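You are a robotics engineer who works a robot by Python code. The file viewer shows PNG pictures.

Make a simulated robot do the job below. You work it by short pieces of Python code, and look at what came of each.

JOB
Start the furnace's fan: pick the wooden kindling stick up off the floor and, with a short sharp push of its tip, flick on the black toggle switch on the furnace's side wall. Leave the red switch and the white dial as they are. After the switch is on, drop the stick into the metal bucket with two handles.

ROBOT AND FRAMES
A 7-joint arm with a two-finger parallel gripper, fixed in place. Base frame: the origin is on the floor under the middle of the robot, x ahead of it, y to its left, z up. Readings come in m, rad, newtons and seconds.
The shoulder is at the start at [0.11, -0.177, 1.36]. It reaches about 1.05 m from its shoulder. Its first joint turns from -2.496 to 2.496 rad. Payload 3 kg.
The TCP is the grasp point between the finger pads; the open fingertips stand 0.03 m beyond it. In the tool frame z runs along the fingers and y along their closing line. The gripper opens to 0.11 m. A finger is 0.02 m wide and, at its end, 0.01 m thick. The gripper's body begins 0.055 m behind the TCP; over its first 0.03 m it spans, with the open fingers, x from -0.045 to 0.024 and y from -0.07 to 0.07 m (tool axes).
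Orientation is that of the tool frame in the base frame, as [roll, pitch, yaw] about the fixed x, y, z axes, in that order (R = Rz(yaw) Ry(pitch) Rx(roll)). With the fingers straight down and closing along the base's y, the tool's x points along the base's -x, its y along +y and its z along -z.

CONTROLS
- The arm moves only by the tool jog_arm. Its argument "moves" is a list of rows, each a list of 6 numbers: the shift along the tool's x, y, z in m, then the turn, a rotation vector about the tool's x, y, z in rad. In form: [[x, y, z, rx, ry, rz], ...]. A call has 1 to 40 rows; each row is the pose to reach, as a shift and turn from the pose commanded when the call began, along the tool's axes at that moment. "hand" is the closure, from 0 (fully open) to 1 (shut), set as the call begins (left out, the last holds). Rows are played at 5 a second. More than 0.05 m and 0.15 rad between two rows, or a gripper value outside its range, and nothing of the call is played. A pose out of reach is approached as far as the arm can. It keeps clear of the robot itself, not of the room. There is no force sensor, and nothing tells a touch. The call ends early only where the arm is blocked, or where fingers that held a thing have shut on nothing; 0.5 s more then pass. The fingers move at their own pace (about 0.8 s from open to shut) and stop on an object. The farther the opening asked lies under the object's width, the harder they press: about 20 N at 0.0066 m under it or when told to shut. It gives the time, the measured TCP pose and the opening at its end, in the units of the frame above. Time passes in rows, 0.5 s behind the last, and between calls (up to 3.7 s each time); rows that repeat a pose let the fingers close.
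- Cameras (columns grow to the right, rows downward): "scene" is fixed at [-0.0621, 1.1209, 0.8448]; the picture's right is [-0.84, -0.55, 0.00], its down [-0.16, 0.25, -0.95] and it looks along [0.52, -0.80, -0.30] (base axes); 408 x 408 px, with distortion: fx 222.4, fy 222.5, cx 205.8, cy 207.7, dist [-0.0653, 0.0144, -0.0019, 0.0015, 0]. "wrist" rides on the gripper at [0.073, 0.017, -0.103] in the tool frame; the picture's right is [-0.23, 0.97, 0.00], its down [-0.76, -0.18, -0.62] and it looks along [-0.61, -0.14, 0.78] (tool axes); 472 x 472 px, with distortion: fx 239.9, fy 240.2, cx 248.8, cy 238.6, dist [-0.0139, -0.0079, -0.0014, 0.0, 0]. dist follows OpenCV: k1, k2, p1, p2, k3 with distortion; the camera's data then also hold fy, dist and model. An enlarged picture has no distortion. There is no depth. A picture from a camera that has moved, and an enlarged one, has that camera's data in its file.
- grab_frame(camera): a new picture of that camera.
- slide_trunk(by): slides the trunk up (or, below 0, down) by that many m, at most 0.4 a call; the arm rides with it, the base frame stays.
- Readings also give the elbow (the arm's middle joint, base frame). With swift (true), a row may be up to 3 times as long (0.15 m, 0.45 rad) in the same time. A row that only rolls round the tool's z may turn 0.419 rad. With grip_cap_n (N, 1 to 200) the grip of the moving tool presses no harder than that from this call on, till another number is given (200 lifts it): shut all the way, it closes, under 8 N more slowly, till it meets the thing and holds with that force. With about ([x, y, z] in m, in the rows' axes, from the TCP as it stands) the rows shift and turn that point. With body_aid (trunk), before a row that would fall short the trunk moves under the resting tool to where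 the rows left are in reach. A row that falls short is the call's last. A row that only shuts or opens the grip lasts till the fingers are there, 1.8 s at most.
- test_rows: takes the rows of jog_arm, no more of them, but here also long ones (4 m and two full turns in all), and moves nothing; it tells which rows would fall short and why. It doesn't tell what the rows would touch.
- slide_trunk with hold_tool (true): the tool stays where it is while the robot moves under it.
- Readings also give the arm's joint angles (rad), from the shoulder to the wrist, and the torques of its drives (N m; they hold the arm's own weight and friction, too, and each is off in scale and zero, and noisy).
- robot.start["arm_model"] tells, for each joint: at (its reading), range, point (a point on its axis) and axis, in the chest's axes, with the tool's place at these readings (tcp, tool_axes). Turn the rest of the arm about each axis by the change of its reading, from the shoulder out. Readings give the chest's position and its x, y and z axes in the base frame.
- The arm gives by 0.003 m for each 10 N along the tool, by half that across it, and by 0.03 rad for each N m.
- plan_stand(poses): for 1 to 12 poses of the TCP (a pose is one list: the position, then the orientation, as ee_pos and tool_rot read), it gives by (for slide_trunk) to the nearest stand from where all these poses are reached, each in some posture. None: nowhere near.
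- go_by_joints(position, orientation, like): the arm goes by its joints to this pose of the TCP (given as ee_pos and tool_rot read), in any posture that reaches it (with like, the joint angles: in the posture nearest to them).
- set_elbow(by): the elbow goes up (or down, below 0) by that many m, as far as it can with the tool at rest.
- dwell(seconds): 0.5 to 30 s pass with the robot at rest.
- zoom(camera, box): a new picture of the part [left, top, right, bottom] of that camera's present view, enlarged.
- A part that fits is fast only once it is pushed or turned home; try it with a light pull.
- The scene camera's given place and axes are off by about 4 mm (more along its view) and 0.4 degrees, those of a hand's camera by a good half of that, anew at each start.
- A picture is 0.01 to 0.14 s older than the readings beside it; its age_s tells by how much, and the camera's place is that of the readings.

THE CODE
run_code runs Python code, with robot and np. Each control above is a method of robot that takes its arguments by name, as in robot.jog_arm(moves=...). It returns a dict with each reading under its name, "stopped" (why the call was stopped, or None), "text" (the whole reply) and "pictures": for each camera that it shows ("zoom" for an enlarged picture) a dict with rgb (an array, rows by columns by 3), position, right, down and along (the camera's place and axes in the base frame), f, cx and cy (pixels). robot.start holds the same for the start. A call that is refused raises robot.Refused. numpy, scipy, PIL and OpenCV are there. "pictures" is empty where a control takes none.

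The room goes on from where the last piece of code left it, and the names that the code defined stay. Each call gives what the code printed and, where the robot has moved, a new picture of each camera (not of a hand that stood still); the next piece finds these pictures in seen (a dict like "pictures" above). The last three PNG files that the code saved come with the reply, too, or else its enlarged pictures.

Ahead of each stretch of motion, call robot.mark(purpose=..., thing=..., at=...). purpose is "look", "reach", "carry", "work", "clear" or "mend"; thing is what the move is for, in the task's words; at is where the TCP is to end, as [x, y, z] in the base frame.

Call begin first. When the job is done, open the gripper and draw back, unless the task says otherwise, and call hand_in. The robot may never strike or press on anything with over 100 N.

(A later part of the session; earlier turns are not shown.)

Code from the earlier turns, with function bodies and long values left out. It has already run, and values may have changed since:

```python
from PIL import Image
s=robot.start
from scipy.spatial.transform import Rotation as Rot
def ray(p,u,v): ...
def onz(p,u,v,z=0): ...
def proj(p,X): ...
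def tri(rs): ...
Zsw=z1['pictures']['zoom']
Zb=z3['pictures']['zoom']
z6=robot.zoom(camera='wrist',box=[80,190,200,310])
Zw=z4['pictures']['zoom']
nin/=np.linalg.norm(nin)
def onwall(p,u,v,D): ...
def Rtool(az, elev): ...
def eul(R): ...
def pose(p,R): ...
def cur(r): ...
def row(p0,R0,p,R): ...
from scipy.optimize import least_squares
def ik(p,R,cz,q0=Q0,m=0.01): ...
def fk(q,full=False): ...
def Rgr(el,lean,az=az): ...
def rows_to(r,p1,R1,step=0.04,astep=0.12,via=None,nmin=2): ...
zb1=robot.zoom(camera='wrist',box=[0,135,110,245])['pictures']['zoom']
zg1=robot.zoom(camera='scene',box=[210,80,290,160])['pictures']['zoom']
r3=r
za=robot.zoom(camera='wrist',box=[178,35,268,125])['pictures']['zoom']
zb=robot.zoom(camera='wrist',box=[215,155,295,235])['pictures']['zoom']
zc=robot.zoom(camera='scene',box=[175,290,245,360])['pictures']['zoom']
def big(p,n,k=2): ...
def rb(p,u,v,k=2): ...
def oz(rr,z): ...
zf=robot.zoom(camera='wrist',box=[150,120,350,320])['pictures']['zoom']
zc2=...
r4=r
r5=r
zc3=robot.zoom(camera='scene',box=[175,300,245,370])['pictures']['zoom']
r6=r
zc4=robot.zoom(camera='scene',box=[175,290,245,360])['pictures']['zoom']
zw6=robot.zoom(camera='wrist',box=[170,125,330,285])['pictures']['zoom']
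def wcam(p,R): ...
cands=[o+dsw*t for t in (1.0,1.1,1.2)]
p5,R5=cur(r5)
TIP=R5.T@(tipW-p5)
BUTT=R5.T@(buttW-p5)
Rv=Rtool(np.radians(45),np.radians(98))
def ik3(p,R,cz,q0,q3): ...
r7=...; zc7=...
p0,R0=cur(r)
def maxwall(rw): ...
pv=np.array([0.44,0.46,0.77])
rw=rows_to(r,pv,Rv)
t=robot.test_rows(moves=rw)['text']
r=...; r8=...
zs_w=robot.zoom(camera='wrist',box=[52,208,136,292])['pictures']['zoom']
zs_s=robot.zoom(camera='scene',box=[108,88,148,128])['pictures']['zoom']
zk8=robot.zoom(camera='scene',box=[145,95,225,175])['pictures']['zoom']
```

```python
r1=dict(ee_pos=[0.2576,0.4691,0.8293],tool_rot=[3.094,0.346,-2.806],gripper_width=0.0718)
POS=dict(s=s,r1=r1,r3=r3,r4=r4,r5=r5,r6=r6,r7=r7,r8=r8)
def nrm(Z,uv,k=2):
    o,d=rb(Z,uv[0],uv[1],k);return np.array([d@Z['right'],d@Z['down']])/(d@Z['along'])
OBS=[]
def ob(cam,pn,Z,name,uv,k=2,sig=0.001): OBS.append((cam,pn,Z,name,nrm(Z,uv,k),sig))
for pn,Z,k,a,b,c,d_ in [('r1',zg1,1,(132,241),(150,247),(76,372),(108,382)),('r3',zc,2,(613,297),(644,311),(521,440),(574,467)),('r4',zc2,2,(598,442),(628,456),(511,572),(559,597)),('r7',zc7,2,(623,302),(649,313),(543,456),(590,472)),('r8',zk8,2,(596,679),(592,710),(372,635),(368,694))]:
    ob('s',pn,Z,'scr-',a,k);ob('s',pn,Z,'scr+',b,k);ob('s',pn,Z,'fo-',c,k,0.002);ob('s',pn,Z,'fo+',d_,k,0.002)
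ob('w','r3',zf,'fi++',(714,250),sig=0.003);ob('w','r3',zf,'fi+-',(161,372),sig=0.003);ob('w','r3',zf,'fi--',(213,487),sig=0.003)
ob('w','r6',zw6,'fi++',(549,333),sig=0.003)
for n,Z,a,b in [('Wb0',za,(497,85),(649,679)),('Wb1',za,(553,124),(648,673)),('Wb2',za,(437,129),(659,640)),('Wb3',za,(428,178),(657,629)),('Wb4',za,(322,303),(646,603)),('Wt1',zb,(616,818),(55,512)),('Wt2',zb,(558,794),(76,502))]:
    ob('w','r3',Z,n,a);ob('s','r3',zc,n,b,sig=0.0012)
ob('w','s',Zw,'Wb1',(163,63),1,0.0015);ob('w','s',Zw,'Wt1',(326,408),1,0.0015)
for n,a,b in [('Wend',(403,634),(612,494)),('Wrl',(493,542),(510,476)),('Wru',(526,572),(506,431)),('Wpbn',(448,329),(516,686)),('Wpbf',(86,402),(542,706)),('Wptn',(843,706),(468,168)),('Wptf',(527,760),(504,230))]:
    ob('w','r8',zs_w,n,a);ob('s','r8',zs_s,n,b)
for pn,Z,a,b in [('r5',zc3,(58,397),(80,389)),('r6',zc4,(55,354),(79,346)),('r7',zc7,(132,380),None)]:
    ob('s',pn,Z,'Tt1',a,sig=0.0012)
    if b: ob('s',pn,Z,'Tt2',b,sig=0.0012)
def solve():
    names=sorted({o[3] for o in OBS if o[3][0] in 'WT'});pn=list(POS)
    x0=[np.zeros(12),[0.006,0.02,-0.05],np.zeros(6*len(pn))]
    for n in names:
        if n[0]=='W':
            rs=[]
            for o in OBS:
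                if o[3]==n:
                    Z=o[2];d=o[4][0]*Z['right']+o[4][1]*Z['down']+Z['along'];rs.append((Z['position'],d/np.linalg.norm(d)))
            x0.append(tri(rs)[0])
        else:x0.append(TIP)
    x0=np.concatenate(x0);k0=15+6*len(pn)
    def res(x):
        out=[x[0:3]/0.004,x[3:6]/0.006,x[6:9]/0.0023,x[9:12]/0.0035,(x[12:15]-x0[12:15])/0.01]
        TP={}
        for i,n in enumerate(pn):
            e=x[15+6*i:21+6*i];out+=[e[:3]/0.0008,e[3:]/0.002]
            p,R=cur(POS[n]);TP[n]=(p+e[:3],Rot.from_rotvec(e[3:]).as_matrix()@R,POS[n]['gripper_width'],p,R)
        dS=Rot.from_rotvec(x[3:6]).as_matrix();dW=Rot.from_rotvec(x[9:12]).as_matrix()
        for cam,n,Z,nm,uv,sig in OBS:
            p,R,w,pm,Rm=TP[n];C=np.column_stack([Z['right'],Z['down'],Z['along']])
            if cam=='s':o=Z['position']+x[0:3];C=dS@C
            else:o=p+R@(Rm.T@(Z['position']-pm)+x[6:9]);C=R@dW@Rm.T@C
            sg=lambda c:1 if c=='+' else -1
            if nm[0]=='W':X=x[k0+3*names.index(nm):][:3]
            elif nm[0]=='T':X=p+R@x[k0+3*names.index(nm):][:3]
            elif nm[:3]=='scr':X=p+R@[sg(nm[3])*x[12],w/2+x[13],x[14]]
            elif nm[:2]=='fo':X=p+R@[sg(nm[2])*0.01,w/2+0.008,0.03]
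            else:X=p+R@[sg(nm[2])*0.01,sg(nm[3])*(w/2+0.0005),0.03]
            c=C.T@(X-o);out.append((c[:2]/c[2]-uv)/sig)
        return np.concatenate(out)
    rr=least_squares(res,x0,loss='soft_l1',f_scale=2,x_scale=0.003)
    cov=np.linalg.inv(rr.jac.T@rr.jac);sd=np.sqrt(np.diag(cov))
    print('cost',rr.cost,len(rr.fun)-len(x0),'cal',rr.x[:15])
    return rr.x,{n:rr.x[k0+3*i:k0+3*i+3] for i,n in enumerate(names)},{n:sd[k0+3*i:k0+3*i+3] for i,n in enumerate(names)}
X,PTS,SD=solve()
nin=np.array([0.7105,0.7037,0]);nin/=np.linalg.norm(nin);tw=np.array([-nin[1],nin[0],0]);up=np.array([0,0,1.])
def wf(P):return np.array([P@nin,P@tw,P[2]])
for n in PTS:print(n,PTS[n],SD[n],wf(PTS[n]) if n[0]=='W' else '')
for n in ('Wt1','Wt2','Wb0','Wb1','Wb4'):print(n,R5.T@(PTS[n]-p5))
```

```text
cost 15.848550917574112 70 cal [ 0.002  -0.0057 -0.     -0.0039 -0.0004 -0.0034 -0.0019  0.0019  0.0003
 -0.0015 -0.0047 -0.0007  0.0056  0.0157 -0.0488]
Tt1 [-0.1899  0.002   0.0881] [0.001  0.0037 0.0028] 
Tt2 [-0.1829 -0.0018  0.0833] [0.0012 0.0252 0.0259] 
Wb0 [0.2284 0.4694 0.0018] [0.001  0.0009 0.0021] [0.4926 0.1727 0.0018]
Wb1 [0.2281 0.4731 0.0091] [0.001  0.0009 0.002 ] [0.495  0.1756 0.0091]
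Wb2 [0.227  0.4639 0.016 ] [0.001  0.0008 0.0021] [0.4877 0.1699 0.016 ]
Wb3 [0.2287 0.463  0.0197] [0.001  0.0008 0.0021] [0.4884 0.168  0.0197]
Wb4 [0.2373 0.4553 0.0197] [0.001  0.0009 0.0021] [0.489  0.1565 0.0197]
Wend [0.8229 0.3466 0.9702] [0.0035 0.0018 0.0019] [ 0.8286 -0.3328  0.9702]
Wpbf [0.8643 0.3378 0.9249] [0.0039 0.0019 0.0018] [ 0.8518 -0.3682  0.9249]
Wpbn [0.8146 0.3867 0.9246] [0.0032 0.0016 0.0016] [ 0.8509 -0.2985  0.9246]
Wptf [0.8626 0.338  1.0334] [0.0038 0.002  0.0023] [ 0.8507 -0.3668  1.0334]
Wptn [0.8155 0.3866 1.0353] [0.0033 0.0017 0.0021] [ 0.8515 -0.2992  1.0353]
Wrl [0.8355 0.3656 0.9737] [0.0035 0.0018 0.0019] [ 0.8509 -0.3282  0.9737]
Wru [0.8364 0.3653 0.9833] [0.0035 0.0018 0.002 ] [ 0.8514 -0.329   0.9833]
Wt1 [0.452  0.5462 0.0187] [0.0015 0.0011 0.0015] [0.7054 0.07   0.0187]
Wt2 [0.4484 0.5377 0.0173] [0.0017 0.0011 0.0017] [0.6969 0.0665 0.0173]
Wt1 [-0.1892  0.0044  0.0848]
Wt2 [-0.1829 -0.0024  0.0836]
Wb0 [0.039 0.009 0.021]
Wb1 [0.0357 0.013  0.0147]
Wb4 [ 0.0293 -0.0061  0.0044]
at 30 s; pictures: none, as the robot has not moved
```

```python
def fw(n,t,z):return nin*n+tw*t+up*z
TIP=np.array([-0.183,0.001,0.094])
Rf=Rtool(np.arctan2(nin[1],nin[0]),np.radians(100))
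pf=fw(0.824,-0.333,0.918)-Rf@TIP
rw=rows_to(r,pf,Rf,via=[fw(0.68,-0.26,0.73)],step=0.042)
p0,R0=cur(r)
t=robot.test_rows(moves=rw+[row(p0,R0,pf+[0,0,0.035],Rf),row(p0,R0,pf+[0,0,0.07],Rf)])['text'];print(pf,len(rw),t)
if 'would fall short' not in t:
    robot.mark(purpose='carry',thing='wooden kindling stick to the black toggle switch',at=[float(a) for a in pf])
    r=robot.jog_arm(moves=rw);print(r['text']);r9=r
    zs9=robot.zoom(camera='scene',box=[115,102,155,142])['pictures']['zoom'];big(zs9,'a.png')
    zk9=robot.zoom(camera='scene',box=[110,105,190,185])['pictures']['zoom'];big(zk9,'b.png')
    zw9=robot.zoom(camera='wrist',box=[170,125,330,285])['pictures']['zoom'];big(zw9,'c.png')
```

```text
[0.7773 0.2998 0.7215] 11 every row is in reach
time_s: 32.8
ee_pos: [0.7795, 0.2982, 0.7217]
tool_rot: [0.028, 1.401, 0.811]
gripper_width: 0.0264
joint angles: [-0.41, 0.283, -0.089, 0.164, -0.895, 0.108, 0.794]
joint torques: [-0.56, 18.98, -1.25, 6.13, 0.49, 1.07, -0.18]
elbow: [0.4367, 0.0184, 0.6898]
joints allow a turn about the tool's z of: [2.967, -3.665]
trunk travel left (down, up): [-0.4, 0.49]
chest position: [0.0031, -0.0006, 1.0075]
chest axes: [[1.0, -0.0002, -0.002], [0.0002, 1.0, 0.0002], [0.002, -0.0002, 1.0]]
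at 33 s; pictures: scene, wrist, a.png, b.png, c.png
```

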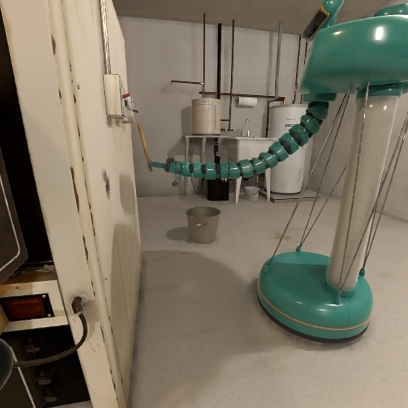

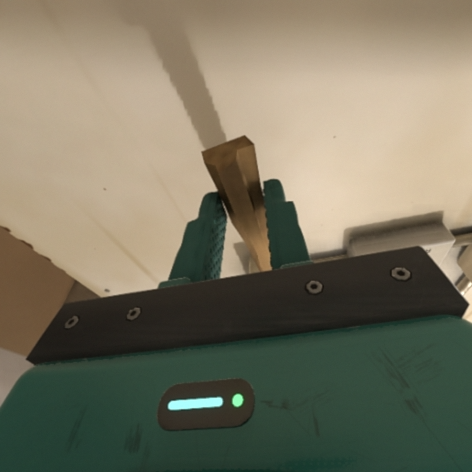

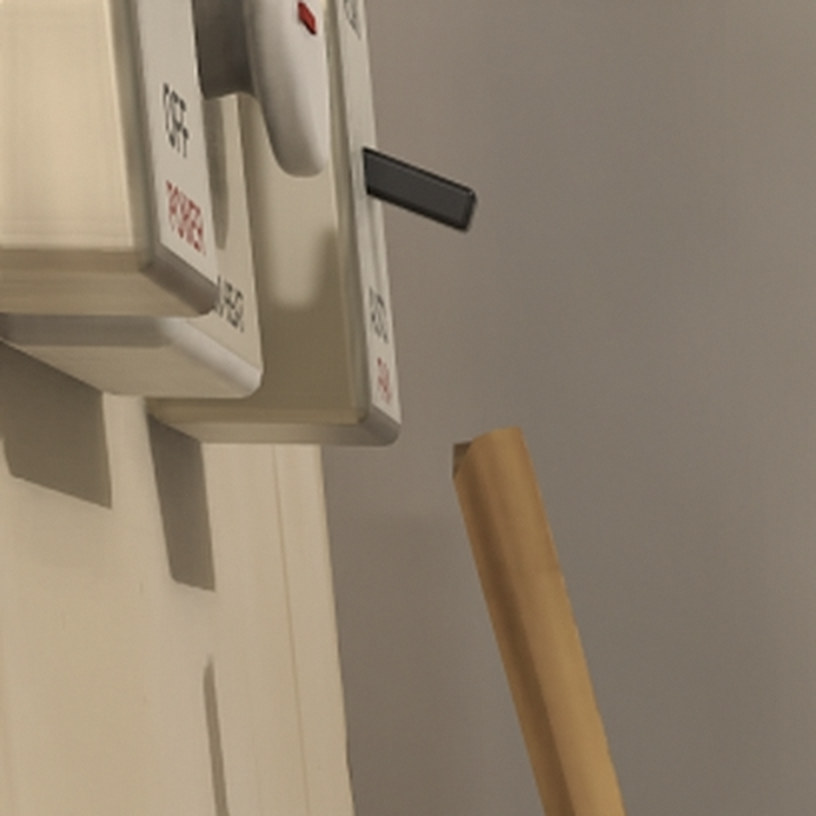

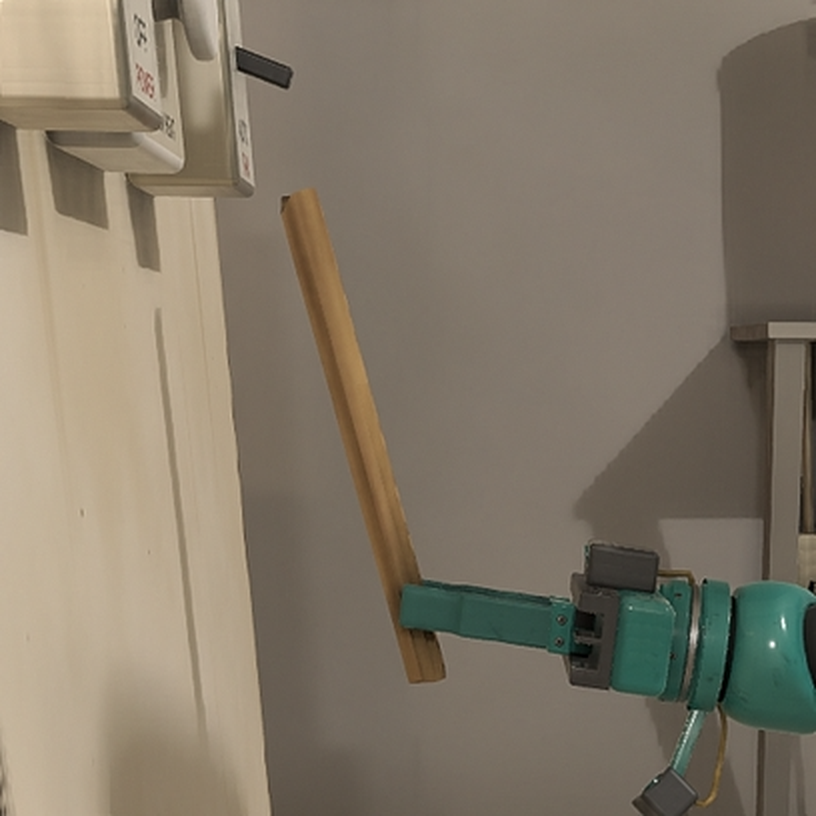

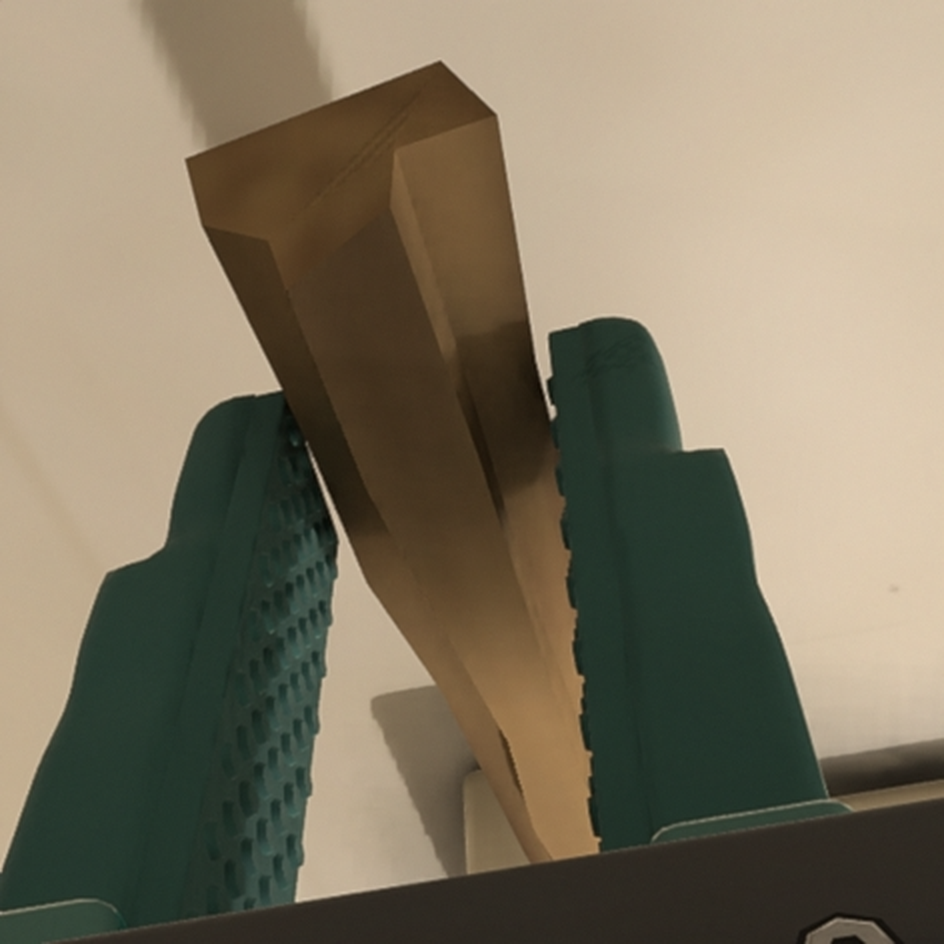

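```python
POS['r9']=r9
ob('s','r9',zk9,'scr-',(562,620));ob('s','r9',zk9,'scr+',(560,642));ob('s','r9',zk9,'fo-',(402,586),sig=0.002);ob('s','r9',zk9,'fo+',(401,628),sig=0.002)
X,PTS,SD=solve()
def cray(Z,uv,rr=None,k=2):
    n=nrm(Z,uv,k);C=np.column_stack([Z['right'],Z['down'],Z['along']]);v=C@np.r_[n,1]
    if rr is None:o=Z['position']+X[:3];d=Rot.from_rotvec(X[3:6]).apply(v)
    else:
        p,R=cur(rr);o=Z['position']+R@X[6:9];d=R@Rot.from_rotvec(X[9:12]).apply(R.T@v)
    return o,d/np.linalg.norm(d)
def onp(rr,n,c):o,d=rr;return o+d*(c-o@n)/(d@n)
for n in ('Wend','Wrl','Wru','Wpbn','Wpbf'):print(n,wf(PTS[n]))
print('box far back corner, earlier view',wf(onp(cray(zs_w,(190,195),r8),up,0.922)),wf(onp(cray(zs_w,(65,375),r8),up,0.922)),'near',wf(onp(cray(zs_w,(562,113),r8),up,0.922)))
print('now',wf(onp(cray(zw9,(464,782),r9),up,0.923)),wf(onp(cray(zw9,(466,872),r9),up,0.923)))
p9,R9=cur(r9);print('tip model',wf(p9+R9@TIP))
for uv in [(453,443),(453,482),(490,431),(520,427),(467,232),(477,200),(368,192),(364,147),(399,420)]:
    print(uv,wf(onp(cray(zs9,uv),tw,-0.333)))
# stick edges in the tool frame, on the stick's mid plane
ax=(TIP-BUTT)/np.linalg.norm(TIP-BUTT);nm_=np.cross(ax,[0,1,0])
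for uv in [(204,225),(497,115),(290,400),(535,360),(370,583),(440,690),(530,860)]:
    o,d=cray(zw9,uv,r9);print(uv,onp((R9.T@(o-p9),R9.T@d),nm_,nm_@TIP))
# same edges as they lay on the floor
for Z,uv in [(za,(235,268)),(za,(553,124)),(za,(365,650)),(za,(455,940)),(zb,(250,40)),(zb,(400,450)),(zb,(508,780)),(zb,(632,745))]:
    print('floor',uv,R5.T@(onp(cray(Z,uv,r3),up,0.009)-p5))
```

```text
cost 16.39002716465481 78 cal [ 0.0023 -0.005  -0.0004 -0.0044 -0.001  -0.0045 -0.0018  0.0019  0.0003
 -0.0012 -0.0051 -0.0011  0.0056  0.0158 -0.0489]
Wend [ 0.8281 -0.3329  0.9707]
Wrl [ 0.8504 -0.3282  0.9742]
Wru [ 0.8509 -0.3291  0.9838]
Wpbn [ 0.8505 -0.2985  0.9251]
Wpbf [ 0.8513 -0.3682  0.9254]
box far back corner, earlier view [ 0.8988 -0.3715  0.922 ] [ 0.8546 -0.3712  0.922 ] near [ 0.8991 -0.2962  0.922 ]
now [ 0.8961 -0.3743  0.923 ] [ 0.8684 -0.375   0.923 ]
tip model [ 0.8254 -0.3364  0.918 ]
(453, 443) [ 0.836  -0.333   0.9188]
(453, 482) [ 0.8368 -0.333   0.9099]
(490, 431) [ 0.8271 -0.333   0.9217]
(520, 427) [ 0.82   -0.333   0.9227]
(467, 232) [ 0.8286 -0.333   0.9663]
(477, 200) [ 0.8257 -0.333   0.9734]
(368, 192) [ 0.8506 -0.333   0.9745]
(364, 147) [ 0.8506 -0.333   0.9844]
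(399, 420) [ 0.8481 -0.333   0.9238]
(204, 225) [ 0.0304 -0.0127  0.0159]
(497, 115) [0.0342 0.0139 0.0145]
(290, 400) [ 0.0088 -0.0125  0.0238]
(535, 360) [0.0073 0.0121 0.0243]
(370, 583) [-0.0222 -0.0134  0.0351]
(440, 690) [-0.0478 -0.0111  0.0445]
(530, 860) [-0.1053 -0.0093  0.0656]
floor (235, 268) [ 0.0333 -0.0132  0.0138]
floor (553, 124) [0.0362 0.0133 0.0146]
floor (365, 650) [ 0.0053 -0.0133  0.0239]
floor (455, 940) [-0.0212 -0.0143  0.0334]
floor (250, 40) [-0.0629 -0.0105  0.0487]
floor (400, 450) [-0.1205 -0.009   0.0695]
floor (508, 780) [-0.1846 -0.009   0.0926]
floor (632, 745) [-0.183   0.0084  0.0932]
at 33 s; pictures: none, as the robot has not moved
```

```python
p0,R0=cur(r)
offs=[fw(0.004,0.0015,0.064),fw(0.004,0.0015,0.062),fw(0.004,0.0015,0.058),fw(-0.012,0,0.01)]
rw=[row(p0,R0,p0+o,R0) for o in offs]
t=robot.test_rows(moves=rw)['text'];print(t)
if 'would fall short' not in t:
    robot.mark(purpose='work',thing='black toggle switch',at=[float(a) for a in p0+offs[1]])
    r=robot.jog_arm(moves=rw,swift=True);print(r['text']);r10=r
    zs10=robot.zoom(camera='scene',box=[105,85,155,135])['pictures']['zoom'];big(zs10,'a.png')
    zw10=robot.zoom(camera='wrist',box=[170,125,330,285])['pictures']['zoom'];big(zw10,'c.png')
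```

```text
every row is in reach
time_s: 34.4
ee_pos: [0.7715, 0.2904, 0.7309]
tool_rot: [0.024, 1.399, 0.806]
gripper_width: 0.0264
joint angles: [-0.394, 0.262, -0.099, 0.202, -1.187, 0.096, 1.075]
joint torques: [0.31, 18.33, -1.96, 6.62, 0.41, 0.73, -0.17]
elbow: [0.4228, 0.0132, 0.6829]
joints allow a turn about the tool's z of: [2.967, -4.014]
trunk travel left (down, up): [-0.4, 0.49]
chest position: [0.003, -0.0007, 1.0075]
chest axes: [[1.0, 0.0, -0.0019], [0.0, 1.0, 0.0002], [0.0019, -0.0002, 1.0]]
at 35 s; pictures: scene, wrist, a.png, c.png
```

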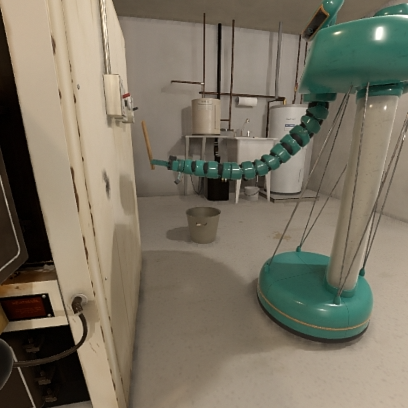

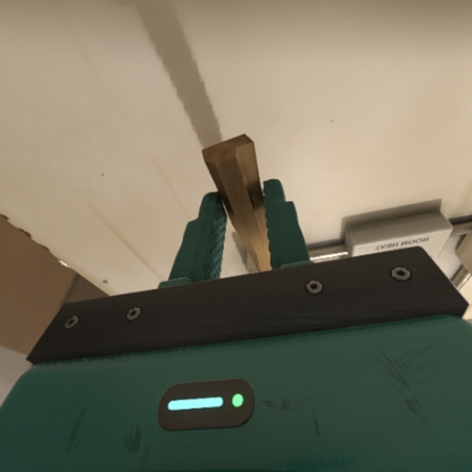

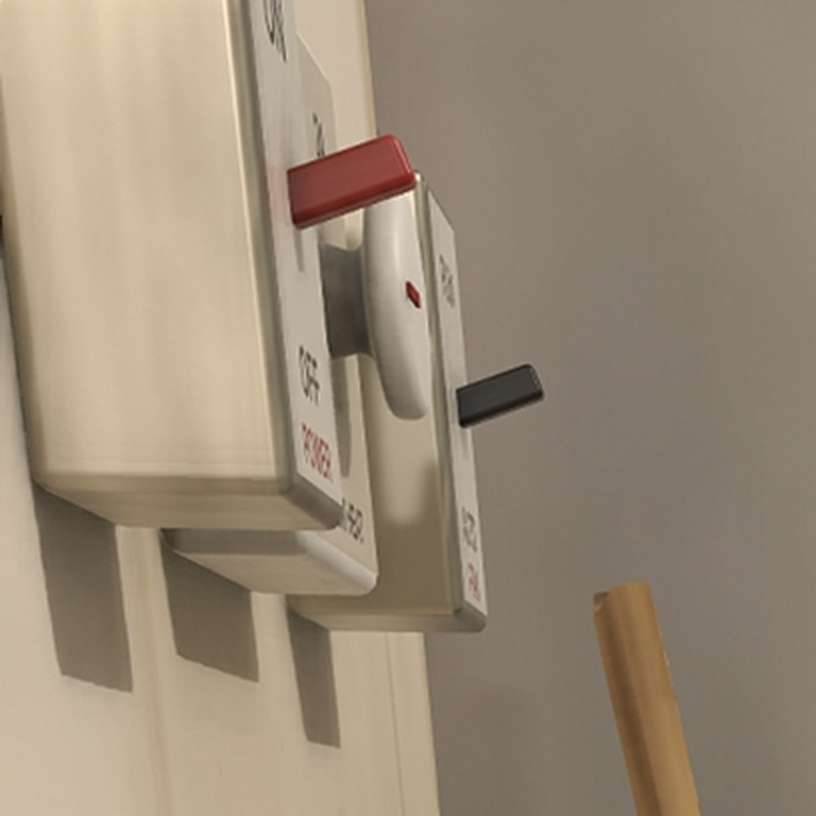

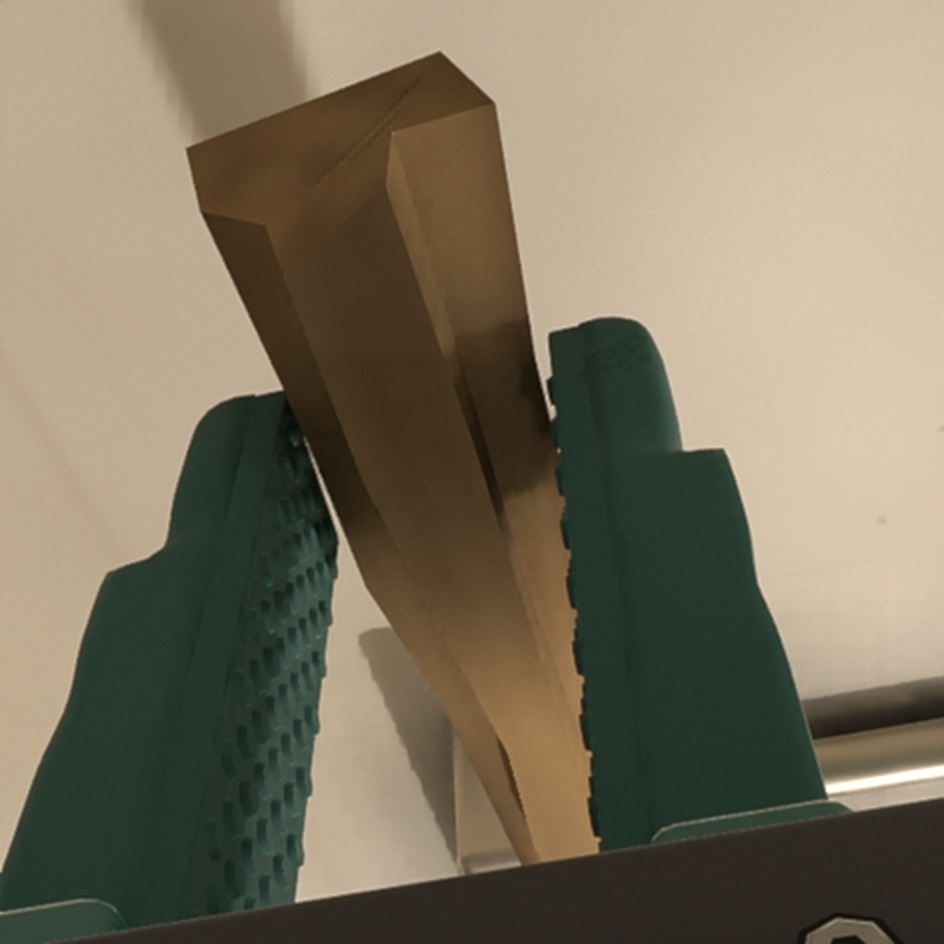

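```python
Z6=z6['pictures']['zoom']
rs=[cray(Zb,uv,None,1) for uv in [(104,130),(307,127),(205,96),(200,162),(150,102),(270,103),(140,155),(270,154)]]
rs+=[cray(zb1,uv,r1,1) for uv in [(0,423),(60,419),(100,402),(114,372),(90,330),(45,292),(0,268)]]
rs+=[cray(Z6,uv,s,1) for uv in [(57,225),(70,190),(110,171),(160,170),(68,262)]]
def rres(x):return [np.linalg.norm(oz(q_,x[2])[:2]-x[:2])-x[3] for q_ in rs]
fit=least_squares(rres,[0.94,-0.37,0.24,0.15]);print(fit.x,np.round(fit.fun,3))
BC=fit.x
p0,R0=cur(r);qn=np.array(r['joint angles'])
TIP=R0.T@(onp(cray(zs10,(622,587)),tw,-0.336)-p0);print(TIP)
azb=np.arctan2(BC[1]+0.177,BC[0]-0.11)
for zel in (-10,-20,-30):
  Rb=Rtool(azb,np.radians(90+zel))@Rot.from_rotvec([0,0,-np.pi]).as_matrix()
  for z in (0.28,0.34):
    pb=np.r_[BC[:2]-(Rb@(TIP+BUTT)/2)[:2],z]
    for cz in (0.61,0.71):
        q,e,er=ik(pb,Rb,cz,np.array([0.25,0.3,0,0.05,-1.5,0.05,-1.5]));print(zel,pb,pb+Rb@TIP,cz,q,round(e,4))
```

```text
[ 0.9306 -0.3752  0.254   0.1492] [-0.002  0.     0.005  0.003  0.     0.005  0.003  0.001 -0.006 -0.003
 -0.002 -0.001  0.001  0.006  0.006 -0.002 -0.004 -0.007 -0.006  0.004]
[-0.1889  0.0013  0.0886]
-10 [ 0.895  -0.3657  0.28  ] [ 0.9476 -0.3797  0.0786] 0.61 [-0.6128  0.2879  0.5189  0.0654 -1.3345  0.0507 -1.2305] 0.0
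-10 [ 0.895  -0.3657  0.28  ] [ 0.9476 -0.3797  0.0786] 0.71 [ 0.3714  0.2751 -0.086   0.1256 -2.8523 -0.0205 -0.4054] 0.0008
-10 [ 0.895  -0.3657  0.34  ] [ 0.9476 -0.3797  0.1386] 0.61 [-0.7517  0.3166  0.6183  0.0462 -1.5909  0.0815 -0.9909] 0.0001
-10 [ 0.895  -0.3657  0.34  ] [ 0.9476 -0.3797  0.1386] 0.71 [-0.4221  0.2725  0.403   0.1005 -1.3598  0.0267 -1.2726] 0.0
-20 [ 0.9095 -0.3692  0.28  ] [ 0.9273 -0.3748  0.0722] 0.61 [-0.5734  0.4401  0.5208 -0.0496 -1.5004  0.0917 -1.5104] 0.0
-20 [ 0.9095 -0.3692  0.28  ] [ 0.9273 -0.3748  0.0722] 0.71 [-0.2135  0.3442  0.2725  0.0324 -1.4769  0.0395 -1.4222] 0.0
-20 [ 0.9095 -0.3692  0.34  ] [ 0.9273 -0.3748  0.1322] 0.61 [-0.6284  0.5359  0.5928 -0.0927 -1.636   0.0961 -1.6501] 0.0
-20 [ 0.9095 -0.3692  0.34  ] [ 0.9273 -0.3748  0.1322] 0.71 [-0.4857  0.3906  0.4499 -0.0172 -1.4593  0.0766 -1.4357] 0.0
-30 [ 0.9246 -0.3728  0.28  ] [ 0.9071 -0.3699  0.0722] 0.61 [-0.2535  0.5649  0.3576 -0.158  -1.6275  0.0497 -1.6968] 0.0
-30 [ 0.9246 -0.3728  0.28  ] [ 0.9071 -0.3699  0.0722] 0.71 [ 0.0065  0.4551  0.1489 -0.0815 -1.5534  0.0276 -1.5678] 0.0
-30 [ 0.9246 -0.3728  0.34  ] [ 0.9071 -0.3699  0.1322] 0.61 [-0.2561  0.6358  0.389  -0.1993 -1.7461  0.0329 -1.727 ] 0.0
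-30 [ 0.9246 -0.3728  0.34  ] [ 0.9071 -0.3699  0.1322] 0.71 [-0.2086  0.5175  0.3088 -0.1281 -1.5829  0.0513 -1.6368] 0.0
at 35 s; pictures: none, as the robot has not moved
```

```python
def bucket_rows(roll,n=22,zel=-20,zend=0.61):
    Rb0=Rtool(azb,np.radians(90+zel));Rb=Rb0@Rot.from_rotvec([0,0,roll]).as_matrix()
    pb=np.r_[BC[:2]-(Rb@(TIP+BUTT)/2)[:2],zend]
    rv=Rot.from_matrix(R0.T@Rb0).as_rotvec();via=np.array([0.88,0.02,0.68])
    w=np.ones(n);w[[0,1,-2,-1]]=[.4,.8,.7,.35];U_=np.cumsum(w)/w.sum()
    w[:3]=[.1,.45,.8];V_=np.cumsum(w)/w.sum()
    out=[];tips=[];Rp=R0;mx=0
    for u,v in zip(U_,V_):
        p=(1-u)**2*p0+2*u*(1-u)*via+u*u*pb
        R=R0@Rot.from_rotvec(rv*u).as_matrix()@Rot.from_rotvec([0,0,roll*v]).as_matrix()
        mx=max(mx,Rot.from_matrix(Rp.T@R).magnitude());Rp=R
        out.append(row(p0,R0,p,R));tips.append((p+R@TIP)@nin)
    return out,pb,Rb,np.array(tips),mx
for roll in (2.7,-2.7):
    rw,pb,Rb,tips,mx=bucket_rows(roll,n=24)
    print(roll,pb,pb+Rb@TIP,tips.round(3),mx,robot.test_rows(moves=rw)['text'])
```

```text
2.7 [ 0.9145 -0.3375  0.61  ] [ 0.9196 -0.423   0.4198] [0.805 0.799 0.79  0.778 0.763 0.746 0.727 0.705 0.681 0.655 0.628 0.6
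 0.572 0.544 0.516 0.49  0.464 0.441 0.419 0.4   0.383 0.368 0.36  0.356] 0.13964495136229624 every row is in reach
-2.7 [ 0.8997 -0.3998  0.61  ] [ 0.9423 -0.3283  0.4187] [0.805 0.801 0.796 0.793 0.791 0.789 0.788 0.786 0.783 0.779 0.773 0.764
 0.753 0.739 0.721 0.699 0.674 0.644 0.611 0.573 0.532 0.488 0.455 0.439] 0.1323534204171518 every row is in reach
at 37 s; pictures: scene, wrist
```

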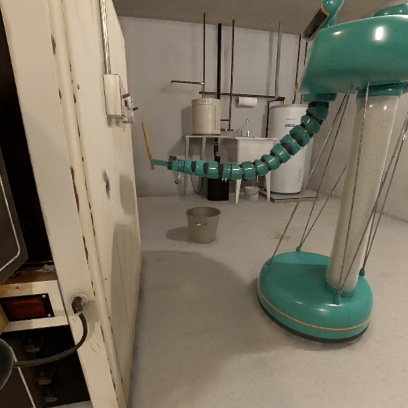

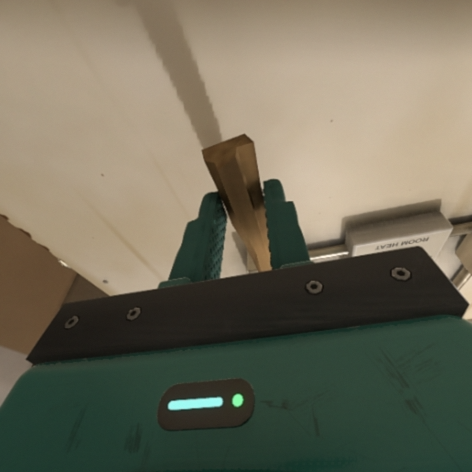

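```python
rw,pb,Rb,tips,mx=bucket_rows(2.7,n=24)
robot.mark(purpose='carry',thing='stick to the metal bucket with two handles',at=[float(pb[0]),float(pb[1]),0.33])
r=robot.jog_arm(moves=rw);print(r['text']);r11=r
zs11=robot.zoom(camera='scene',box=[155,145,260,250])['pictures']['zoom'];big(zs11,'a.png')
a,B,pts=fk(np.array(r['joint angles']),True);print(pts+r['chest position'])
```

```text
time_s: 42.8
ee_pos: [0.9122, -0.3375, 0.6138]
tool_rot: [2.271, -1.019, 0.712]
gripper_width: 0.0264
joint angles: [-0.243, 0.524, 0.307, -0.206, -0.267, 0.164, 2.89]
joint torques: [-0.62, 17.39, 0.35, 5.12, 0.11, 1.35, -0.2]
elbow: [0.5493, -0.2308, 0.8435]
joints allow a turn about the tool's z of: [0.349, -6.283]
trunk travel left (down, up): [-0.4, 0.49]
chest position: [0.0021, -0.0005, 1.0088]
chest axes: [[1.0, -0.0002, -0.0025], [0.0002, 1.0, 0.0016], [0.0025, -0.0016, 1.0]]
[[ 0.1113 -0.1789  1.0938]
 [ 0.1116 -0.1789  1.0087]
 [ 0.1432 -0.171   0.9524]
 [ 0.1978 -0.1573  0.92  ]
 [ 0.2612 -0.1417  0.9202]
 [ 0.3261 -0.1458  0.9202]
 [ 0.3872 -0.1697  0.9206]
 [ 0.4465 -0.1927  0.9073]
 [ 0.5021 -0.2142  0.8813]
 [ 0.5515 -0.2333  0.8437]
 [ 0.5928 -0.2493  0.7959]
 [ 0.6303 -0.264   0.7524]
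 [ 0.6789 -0.2798  0.7123]
 [ 0.7338 -0.2951  0.6809]
 [ 0.7887 -0.3084  0.6608]]
at 43 s; pictures: scene, wrist, a.png
```

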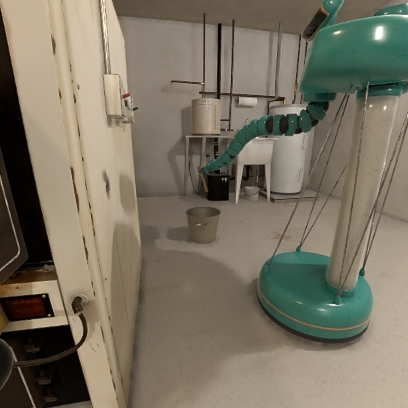

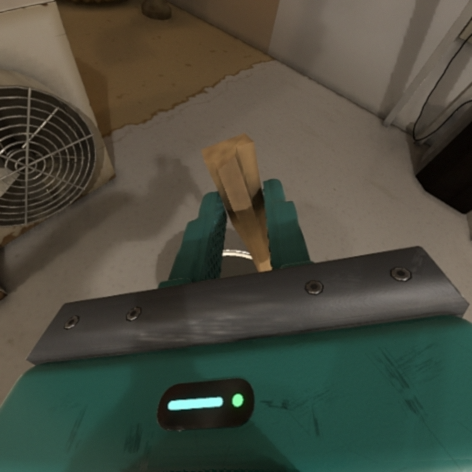

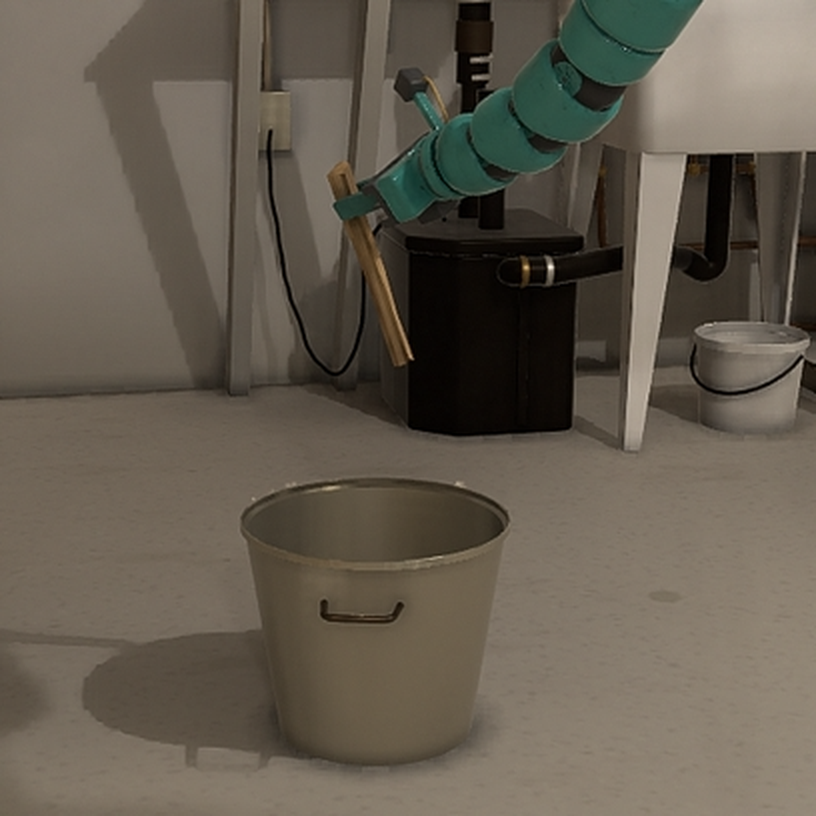

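```python
q_=oz(cray(seen['wrist'],(235,251),r11,1),BC[2]);rad=np.linalg.norm(q_[:2]-BC[:2]);print(q_,rad)
if abs(rad-BC[3])<0.025:
    robot.mark(purpose='carry',thing='stick into the metal bucket with two handles',at=[0.912,-0.338,0.314])
    r=robot.slide_trunk(by=-0.30);print(r['text'])
    zs12=robot.zoom(camera='scene',box=[168,175,243,250])['pictures']['zoom'];big(zs12,'a.png')
    p0,R0=cur(r)
    for tp,zel in (([0.85,-0.33,0.47],-35),([0.84,-0.33,0.46],-45),([0.82,-0.33,0.44],-50)):
        Rr=Rtool(azb,np.radians(90+zel))@Rot.from_rotvec([0,0,2.5]).as_matrix()
        print(tp,zel,proj(wcam(np.array(tp),Rr),[BC[0],BC[1],0.03]),robot.test_rows(moves=rows_to(r,tp,Rr))['text'])
```

```text
[ 1.078  -0.4101  0.254 ] 0.15141070515027305
time_s: 47.0
ee_pos: [0.9124, -0.3363, 0.3138]
tool_rot: [2.269, -1.018, 0.713]
gripper_width: 0.0264
joint angles: [-0.241, 0.524, 0.304, -0.206, -0.262, 0.164, 2.889]
joint torques: [0.5, 18.49, -0.12, 5.84, 0.06, 1.29, -0.16]
elbow: [0.5495, -0.2312, 0.5439]
trunk travel left (down, up): [-0.1, 0.79]
chest position: [0.0022, -0.001, 0.7092]
chest axes: [[1.0, 0.0, -0.0025], [0.0, 1.0, 0.0016], [0.0025, -0.0016, 1.0]]
[0.85, -0.33, 0.47] -35 [205.4517 248.7244] would fall short: row 4, 5, 6 (row 4: joint 2, 3, 7 at its end (1 is at the shoulder); short by 0.03 m and 0.052 rad; another posture of the arm reaches the last pose; with body_aid the robot looks for a place from which the rows are in reach)
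[0.84, -0.33, 0.46] -45 [217.0636 212.3824] would fall short: row 3, 4, 5, 6 (row 3: joint 2, 7 at its end (1 is at the shoulder); short by 0.006 m and 0.017 rad; another posture of the arm reaches the last pose; with body_aid the robot looks for a place from which the rows are in reach)
[0.82, -0.33, 0.44] -50 [224.7716 186.3738] would fall short: row 3, 4, 5, 6 (row 3: joint 2, 7 at its end (1 is at the shoulder); short by 0.01 m and 0.035 rad; another posture of the arm reaches the last pose; with body_aid the robot looks for a place from which the rows are in reach)
at 48 s; pictures: scene, wrist, a.png
```

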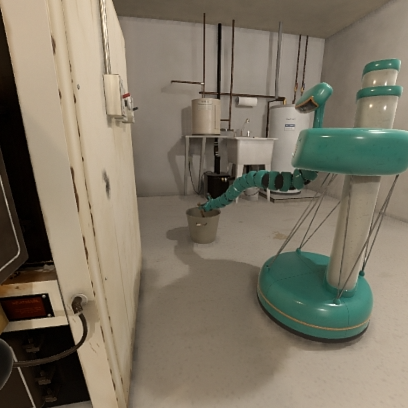

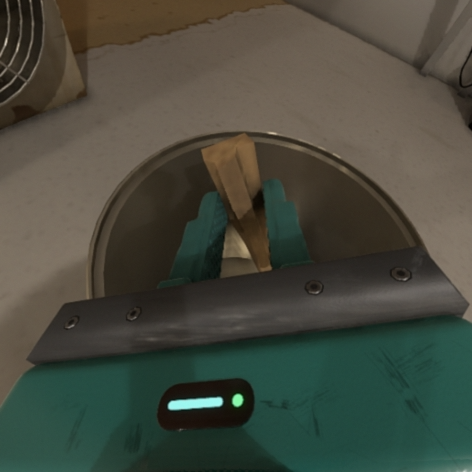

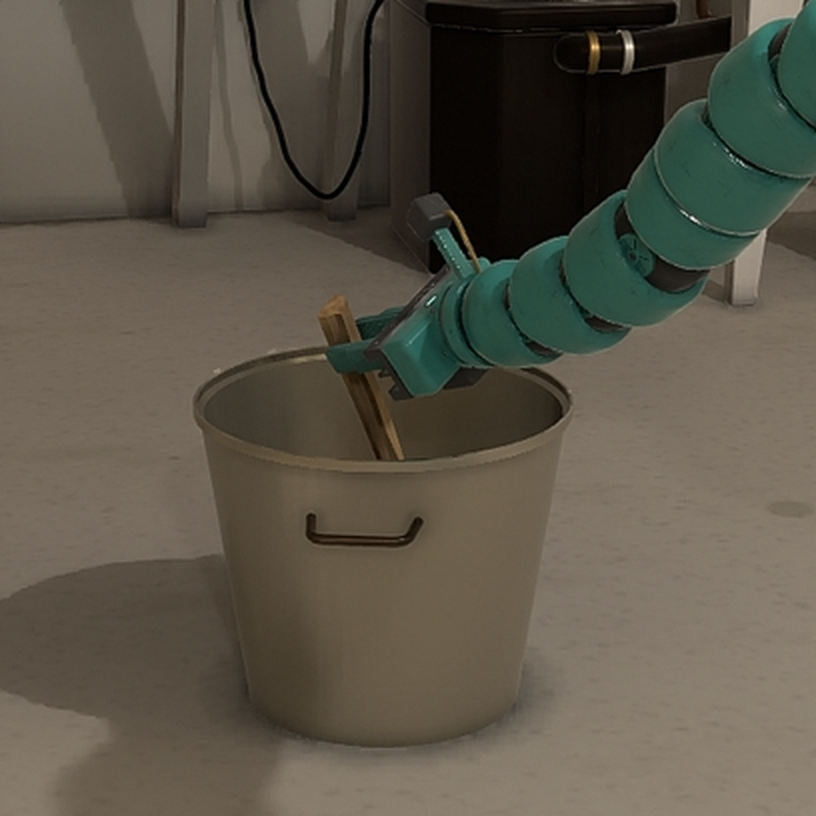

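```python
robot.mark(purpose='clear',thing='stick in the metal bucket',at=[0.912,-0.336,0.314])
r=robot.jog_arm(moves=[[0,0,0,0,0,0]],hand=0.0);print(r['text'])
zs13=robot.zoom(camera='scene',box=[168,175,243,250])['pictures']['zoom'];big(zs13,'a.png')
```

```text
time_s: 48.9
ee_pos: [0.9122, -0.3366, 0.3135]
tool_rot: [2.269, -1.018, 0.715]
gripper_width: 0.1093
joint angles: [-0.237, 0.525, 0.302, -0.206, -0.262, 0.164, 2.887]
joint torques: [-0.5, 15.76, 0.15, 5.4, -0.05, 0.93, -0.22]
elbow: [0.5495, -0.2312, 0.5439]
joints allow a turn about the tool's z of: [0.349, -6.283]
trunk travel left (down, up): [-0.1, 0.79]
chest position: [0.0022, -0.001, 0.7091]
chest axes: [[1.0, 0.0, -0.0024], [0.0, 1.0, 0.0016], [0.0024, -0.0016, 1.0]]
at 49 s; pictures: scene, wrist, a.png
```

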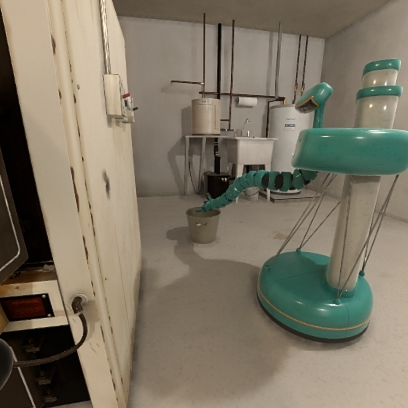

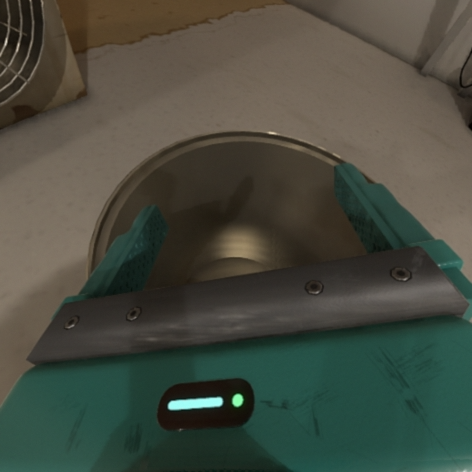

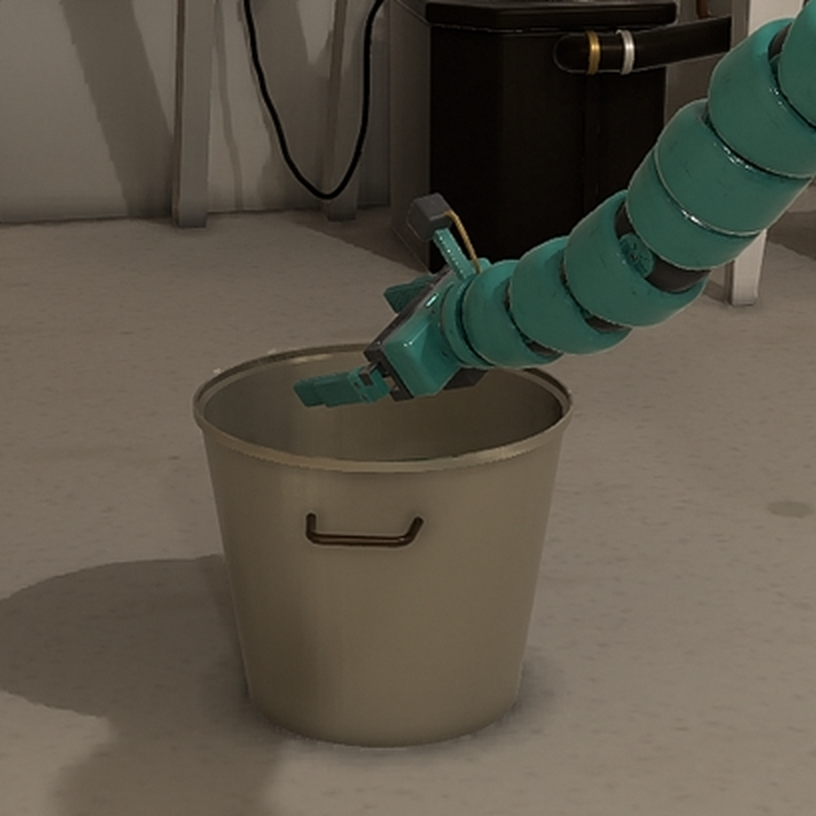

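```python
p0,R0=cur(r)
for tp in ([0.86,-0.33,0.42],[0.84,-0.30,0.45],[0.80,-0.30,0.42],[0.87,-0.28,0.46]):
  for zel in (-35,-45):
    for roll in (2.6,2.1):
        Rr=Rtool(azb,np.radians(90+zel))@Rot.from_rotvec([0,0,roll]).as_matrix()
        print(tp,zel,roll,proj(wcam(np.array(tp),Rr),[BC[0],BC[1],0.02]).round(),robot.test_rows(moves=rows_to(r,tp,Rr))['text'][:120])
```

```text
[0.86, -0.33, 0.42] -35 2.6 [221. 252.] would fall short: row 3, 4 (row 3: joint 2, 3, 7 at its end (1 is at the shoulder); short by 0.019 m and 0.052 rad; anot
[0.86, -0.33, 0.42] -35 2.1 [158. 229.] would fall short: row 6, 7, 8 (row 6: joint 2, 3 at its end (1 is at the shoulder); short by 0.014 m and 0.07 rad; anoth
[0.86, -0.33, 0.42] -45 2.6 [229. 221.] would fall short: row 3, 4, 5 (row 3: joint 2 at its end (1 is at the shoulder); short by 0.006 m and 0.017 rad; another
[0.86, -0.33, 0.42] -45 2.1 [179. 202.] would fall short: row 7, 8 (row 7: joint 3, 5 at its end (1 is at the shoulder); short by 0.015 m and 0.087 rad; another
[0.84, -0.3, 0.45] -35 2.6 [231. 247.] would fall short: row 3, 4, 5 (row 3: joint 2, 3 at its end (1 is at the shoulder); short by 0.019 m and 0.035 rad; anot
[0.84, -0.3, 0.45] -35 2.1 [170. 228.] would fall short: row 5, 6, 7, 8 (row 5: joint 2, 3 at its end (1 is at the shoulder); short by 0.024 m and 0.087 rad; a
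[0.84, -0.3, 0.45] -45 2.6 [240. 215.] would fall short: row 3, 4, 5 (row 3: joint 2, 7 at its end (1 is at the shoulder); short by 0.023 m and 0.07 rad; anoth
[0.84, -0.3, 0.45] -45 2.1 [191. 201.] would fall short: row 4, 5, 6, 7, 8 (row 4: joint 2 at its end (1 is at the shoulder); short by 0.004 m and 0.017 rad; a
[0.8, -0.3, 0.42] -35 2.6 [233. 227.] would fall short: row 3, 4, 5 (row 3: joint 2, 3 at its end (1 is at the shoulder); short by 0.029 m and 0.052 rad; anot
[0.8, -0.3, 0.42] -35 2.1 [180. 209.] would fall short: row 4, 5, 6, 7, 8 (row 4: joint 2, 3 at its end (1 is at the shoulder); short by 0.009 m and 0.035 rad
[0.8, -0.3, 0.42] -45 2.6 [242. 195.] would fall short: row 3, 4, 5 (row 3: joint 2, 3 at its end (1 is at the shoulder); short by 0.029 m and 0.087 rad; anot
[0.8, -0.3, 0.42] -45 2.1 [202. 183.] would fall short: row 4, 5, 6, 7, 8 (row 4: joint 2, 3 at its end (1 is at the shoulder); short by 0.01 m and 0.035 rad;
[0.87, -0.28, 0.46] -35 2.6 [239. 260.] would fall short: row 4, 5, 6 (row 4: joint 2, 3, 7 at its end (1 is at the shoulder); short by 0.015 m and 0.035 rad; a
[0.87, -0.28, 0.46] -35 2.1 [172. 244.] would fall short: row 5, 6, 7, 8 (row 5: joint 2, 3 at its end (1 is at the shoulder); short by 0.008 m and 0.035 rad; a
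[0.87, -0.28, 0.46] -45 2.6 [247. 228.] would fall short: row 5, 6 (row 5: joint 2, 3 at its end (1 is at the shoulder); short by 0.032 m and 0.087 rad; another
[0.87, -0.28, 0.46] -45 2.1 [193. 216.] would fall short: row 6, 7, 8 (row 6: joint 2, 3 at its end (1 is at the shoulder); short by 0.018 m and 0.07 rad; anoth
at 52 s; pictures: scene, wrist
```

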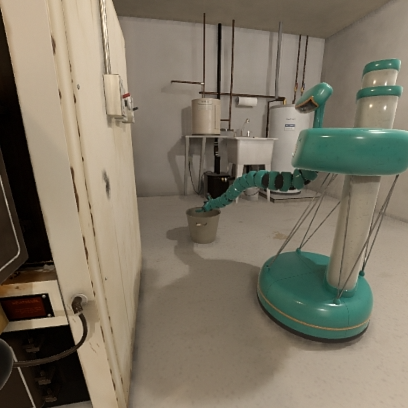

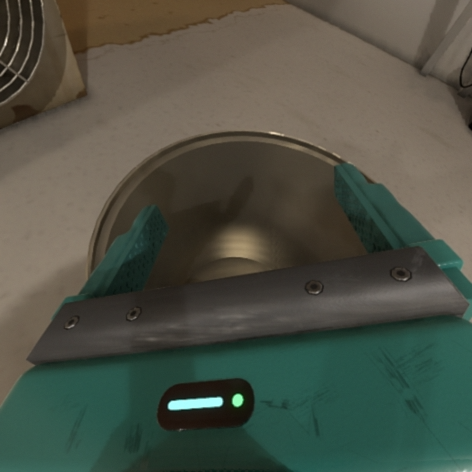

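```python
tp=np.array([0.84,-0.33,0.49])
Rr=Rtool(azb,np.radians(90-45))@Rot.from_rotvec([0,0,2.65]).as_matrix()
robot.mark(purpose='clear',thing='metal bucket',at=[float(a) for a in tp])
r=robot.slide_trunk(by=0.22)
rw=rows_to(r,tp,Rr);t=robot.test_rows(moves=rw)['text'];print(t)
if 'would fall short' not in t:
    r=robot.jog_arm(moves=rw)
print(r['text'])
ze=robot.zoom(camera='wrist',box=[140,120,320,300])['pictures']['zoom'];big(ze,'a.png')
ze2=robot.zoom(camera='scene',box=[85,65,155,135])['pictures']['zoom']
ze3=robot.zoom(camera='scene',box=[168,190,238,260])['pictures']['zoom']
Image.fromarray(np.vstack([np.hstack([Zsw['rgb'],ze2['rgb']]),np.hstack([Zb['rgb'],ze3['rgb']])])).save('b.png')
```

```text
every row is in reach
time_s: 57.4
ee_pos: [0.8405, -0.3301, 0.4908]
tool_rot: [2.698, -0.676, 0.417]
gripper_width: 0.1093
joint angles: [-0.195, 0.609, 0.344, -0.288, -0.368, 0.051, 2.726]
joint torques: [0.59, 15.58, -1.86, 3.92, -0.1, 0.76, -0.12]
elbow: [0.5508, -0.2591, 0.8279]
joints allow a turn about the tool's z of: [0.349, -6.283]
trunk travel left (down, up): [-0.32, 0.57]
chest position: [0.0017, -0.0027, 0.9277]
chest axes: [[1.0, 0.0, -0.0023], [0.0, 1.0, 0.0017], [0.0023, -0.0017, 1.0]]
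at 58 s; pictures: scene, wrist, a.png, b.png
```

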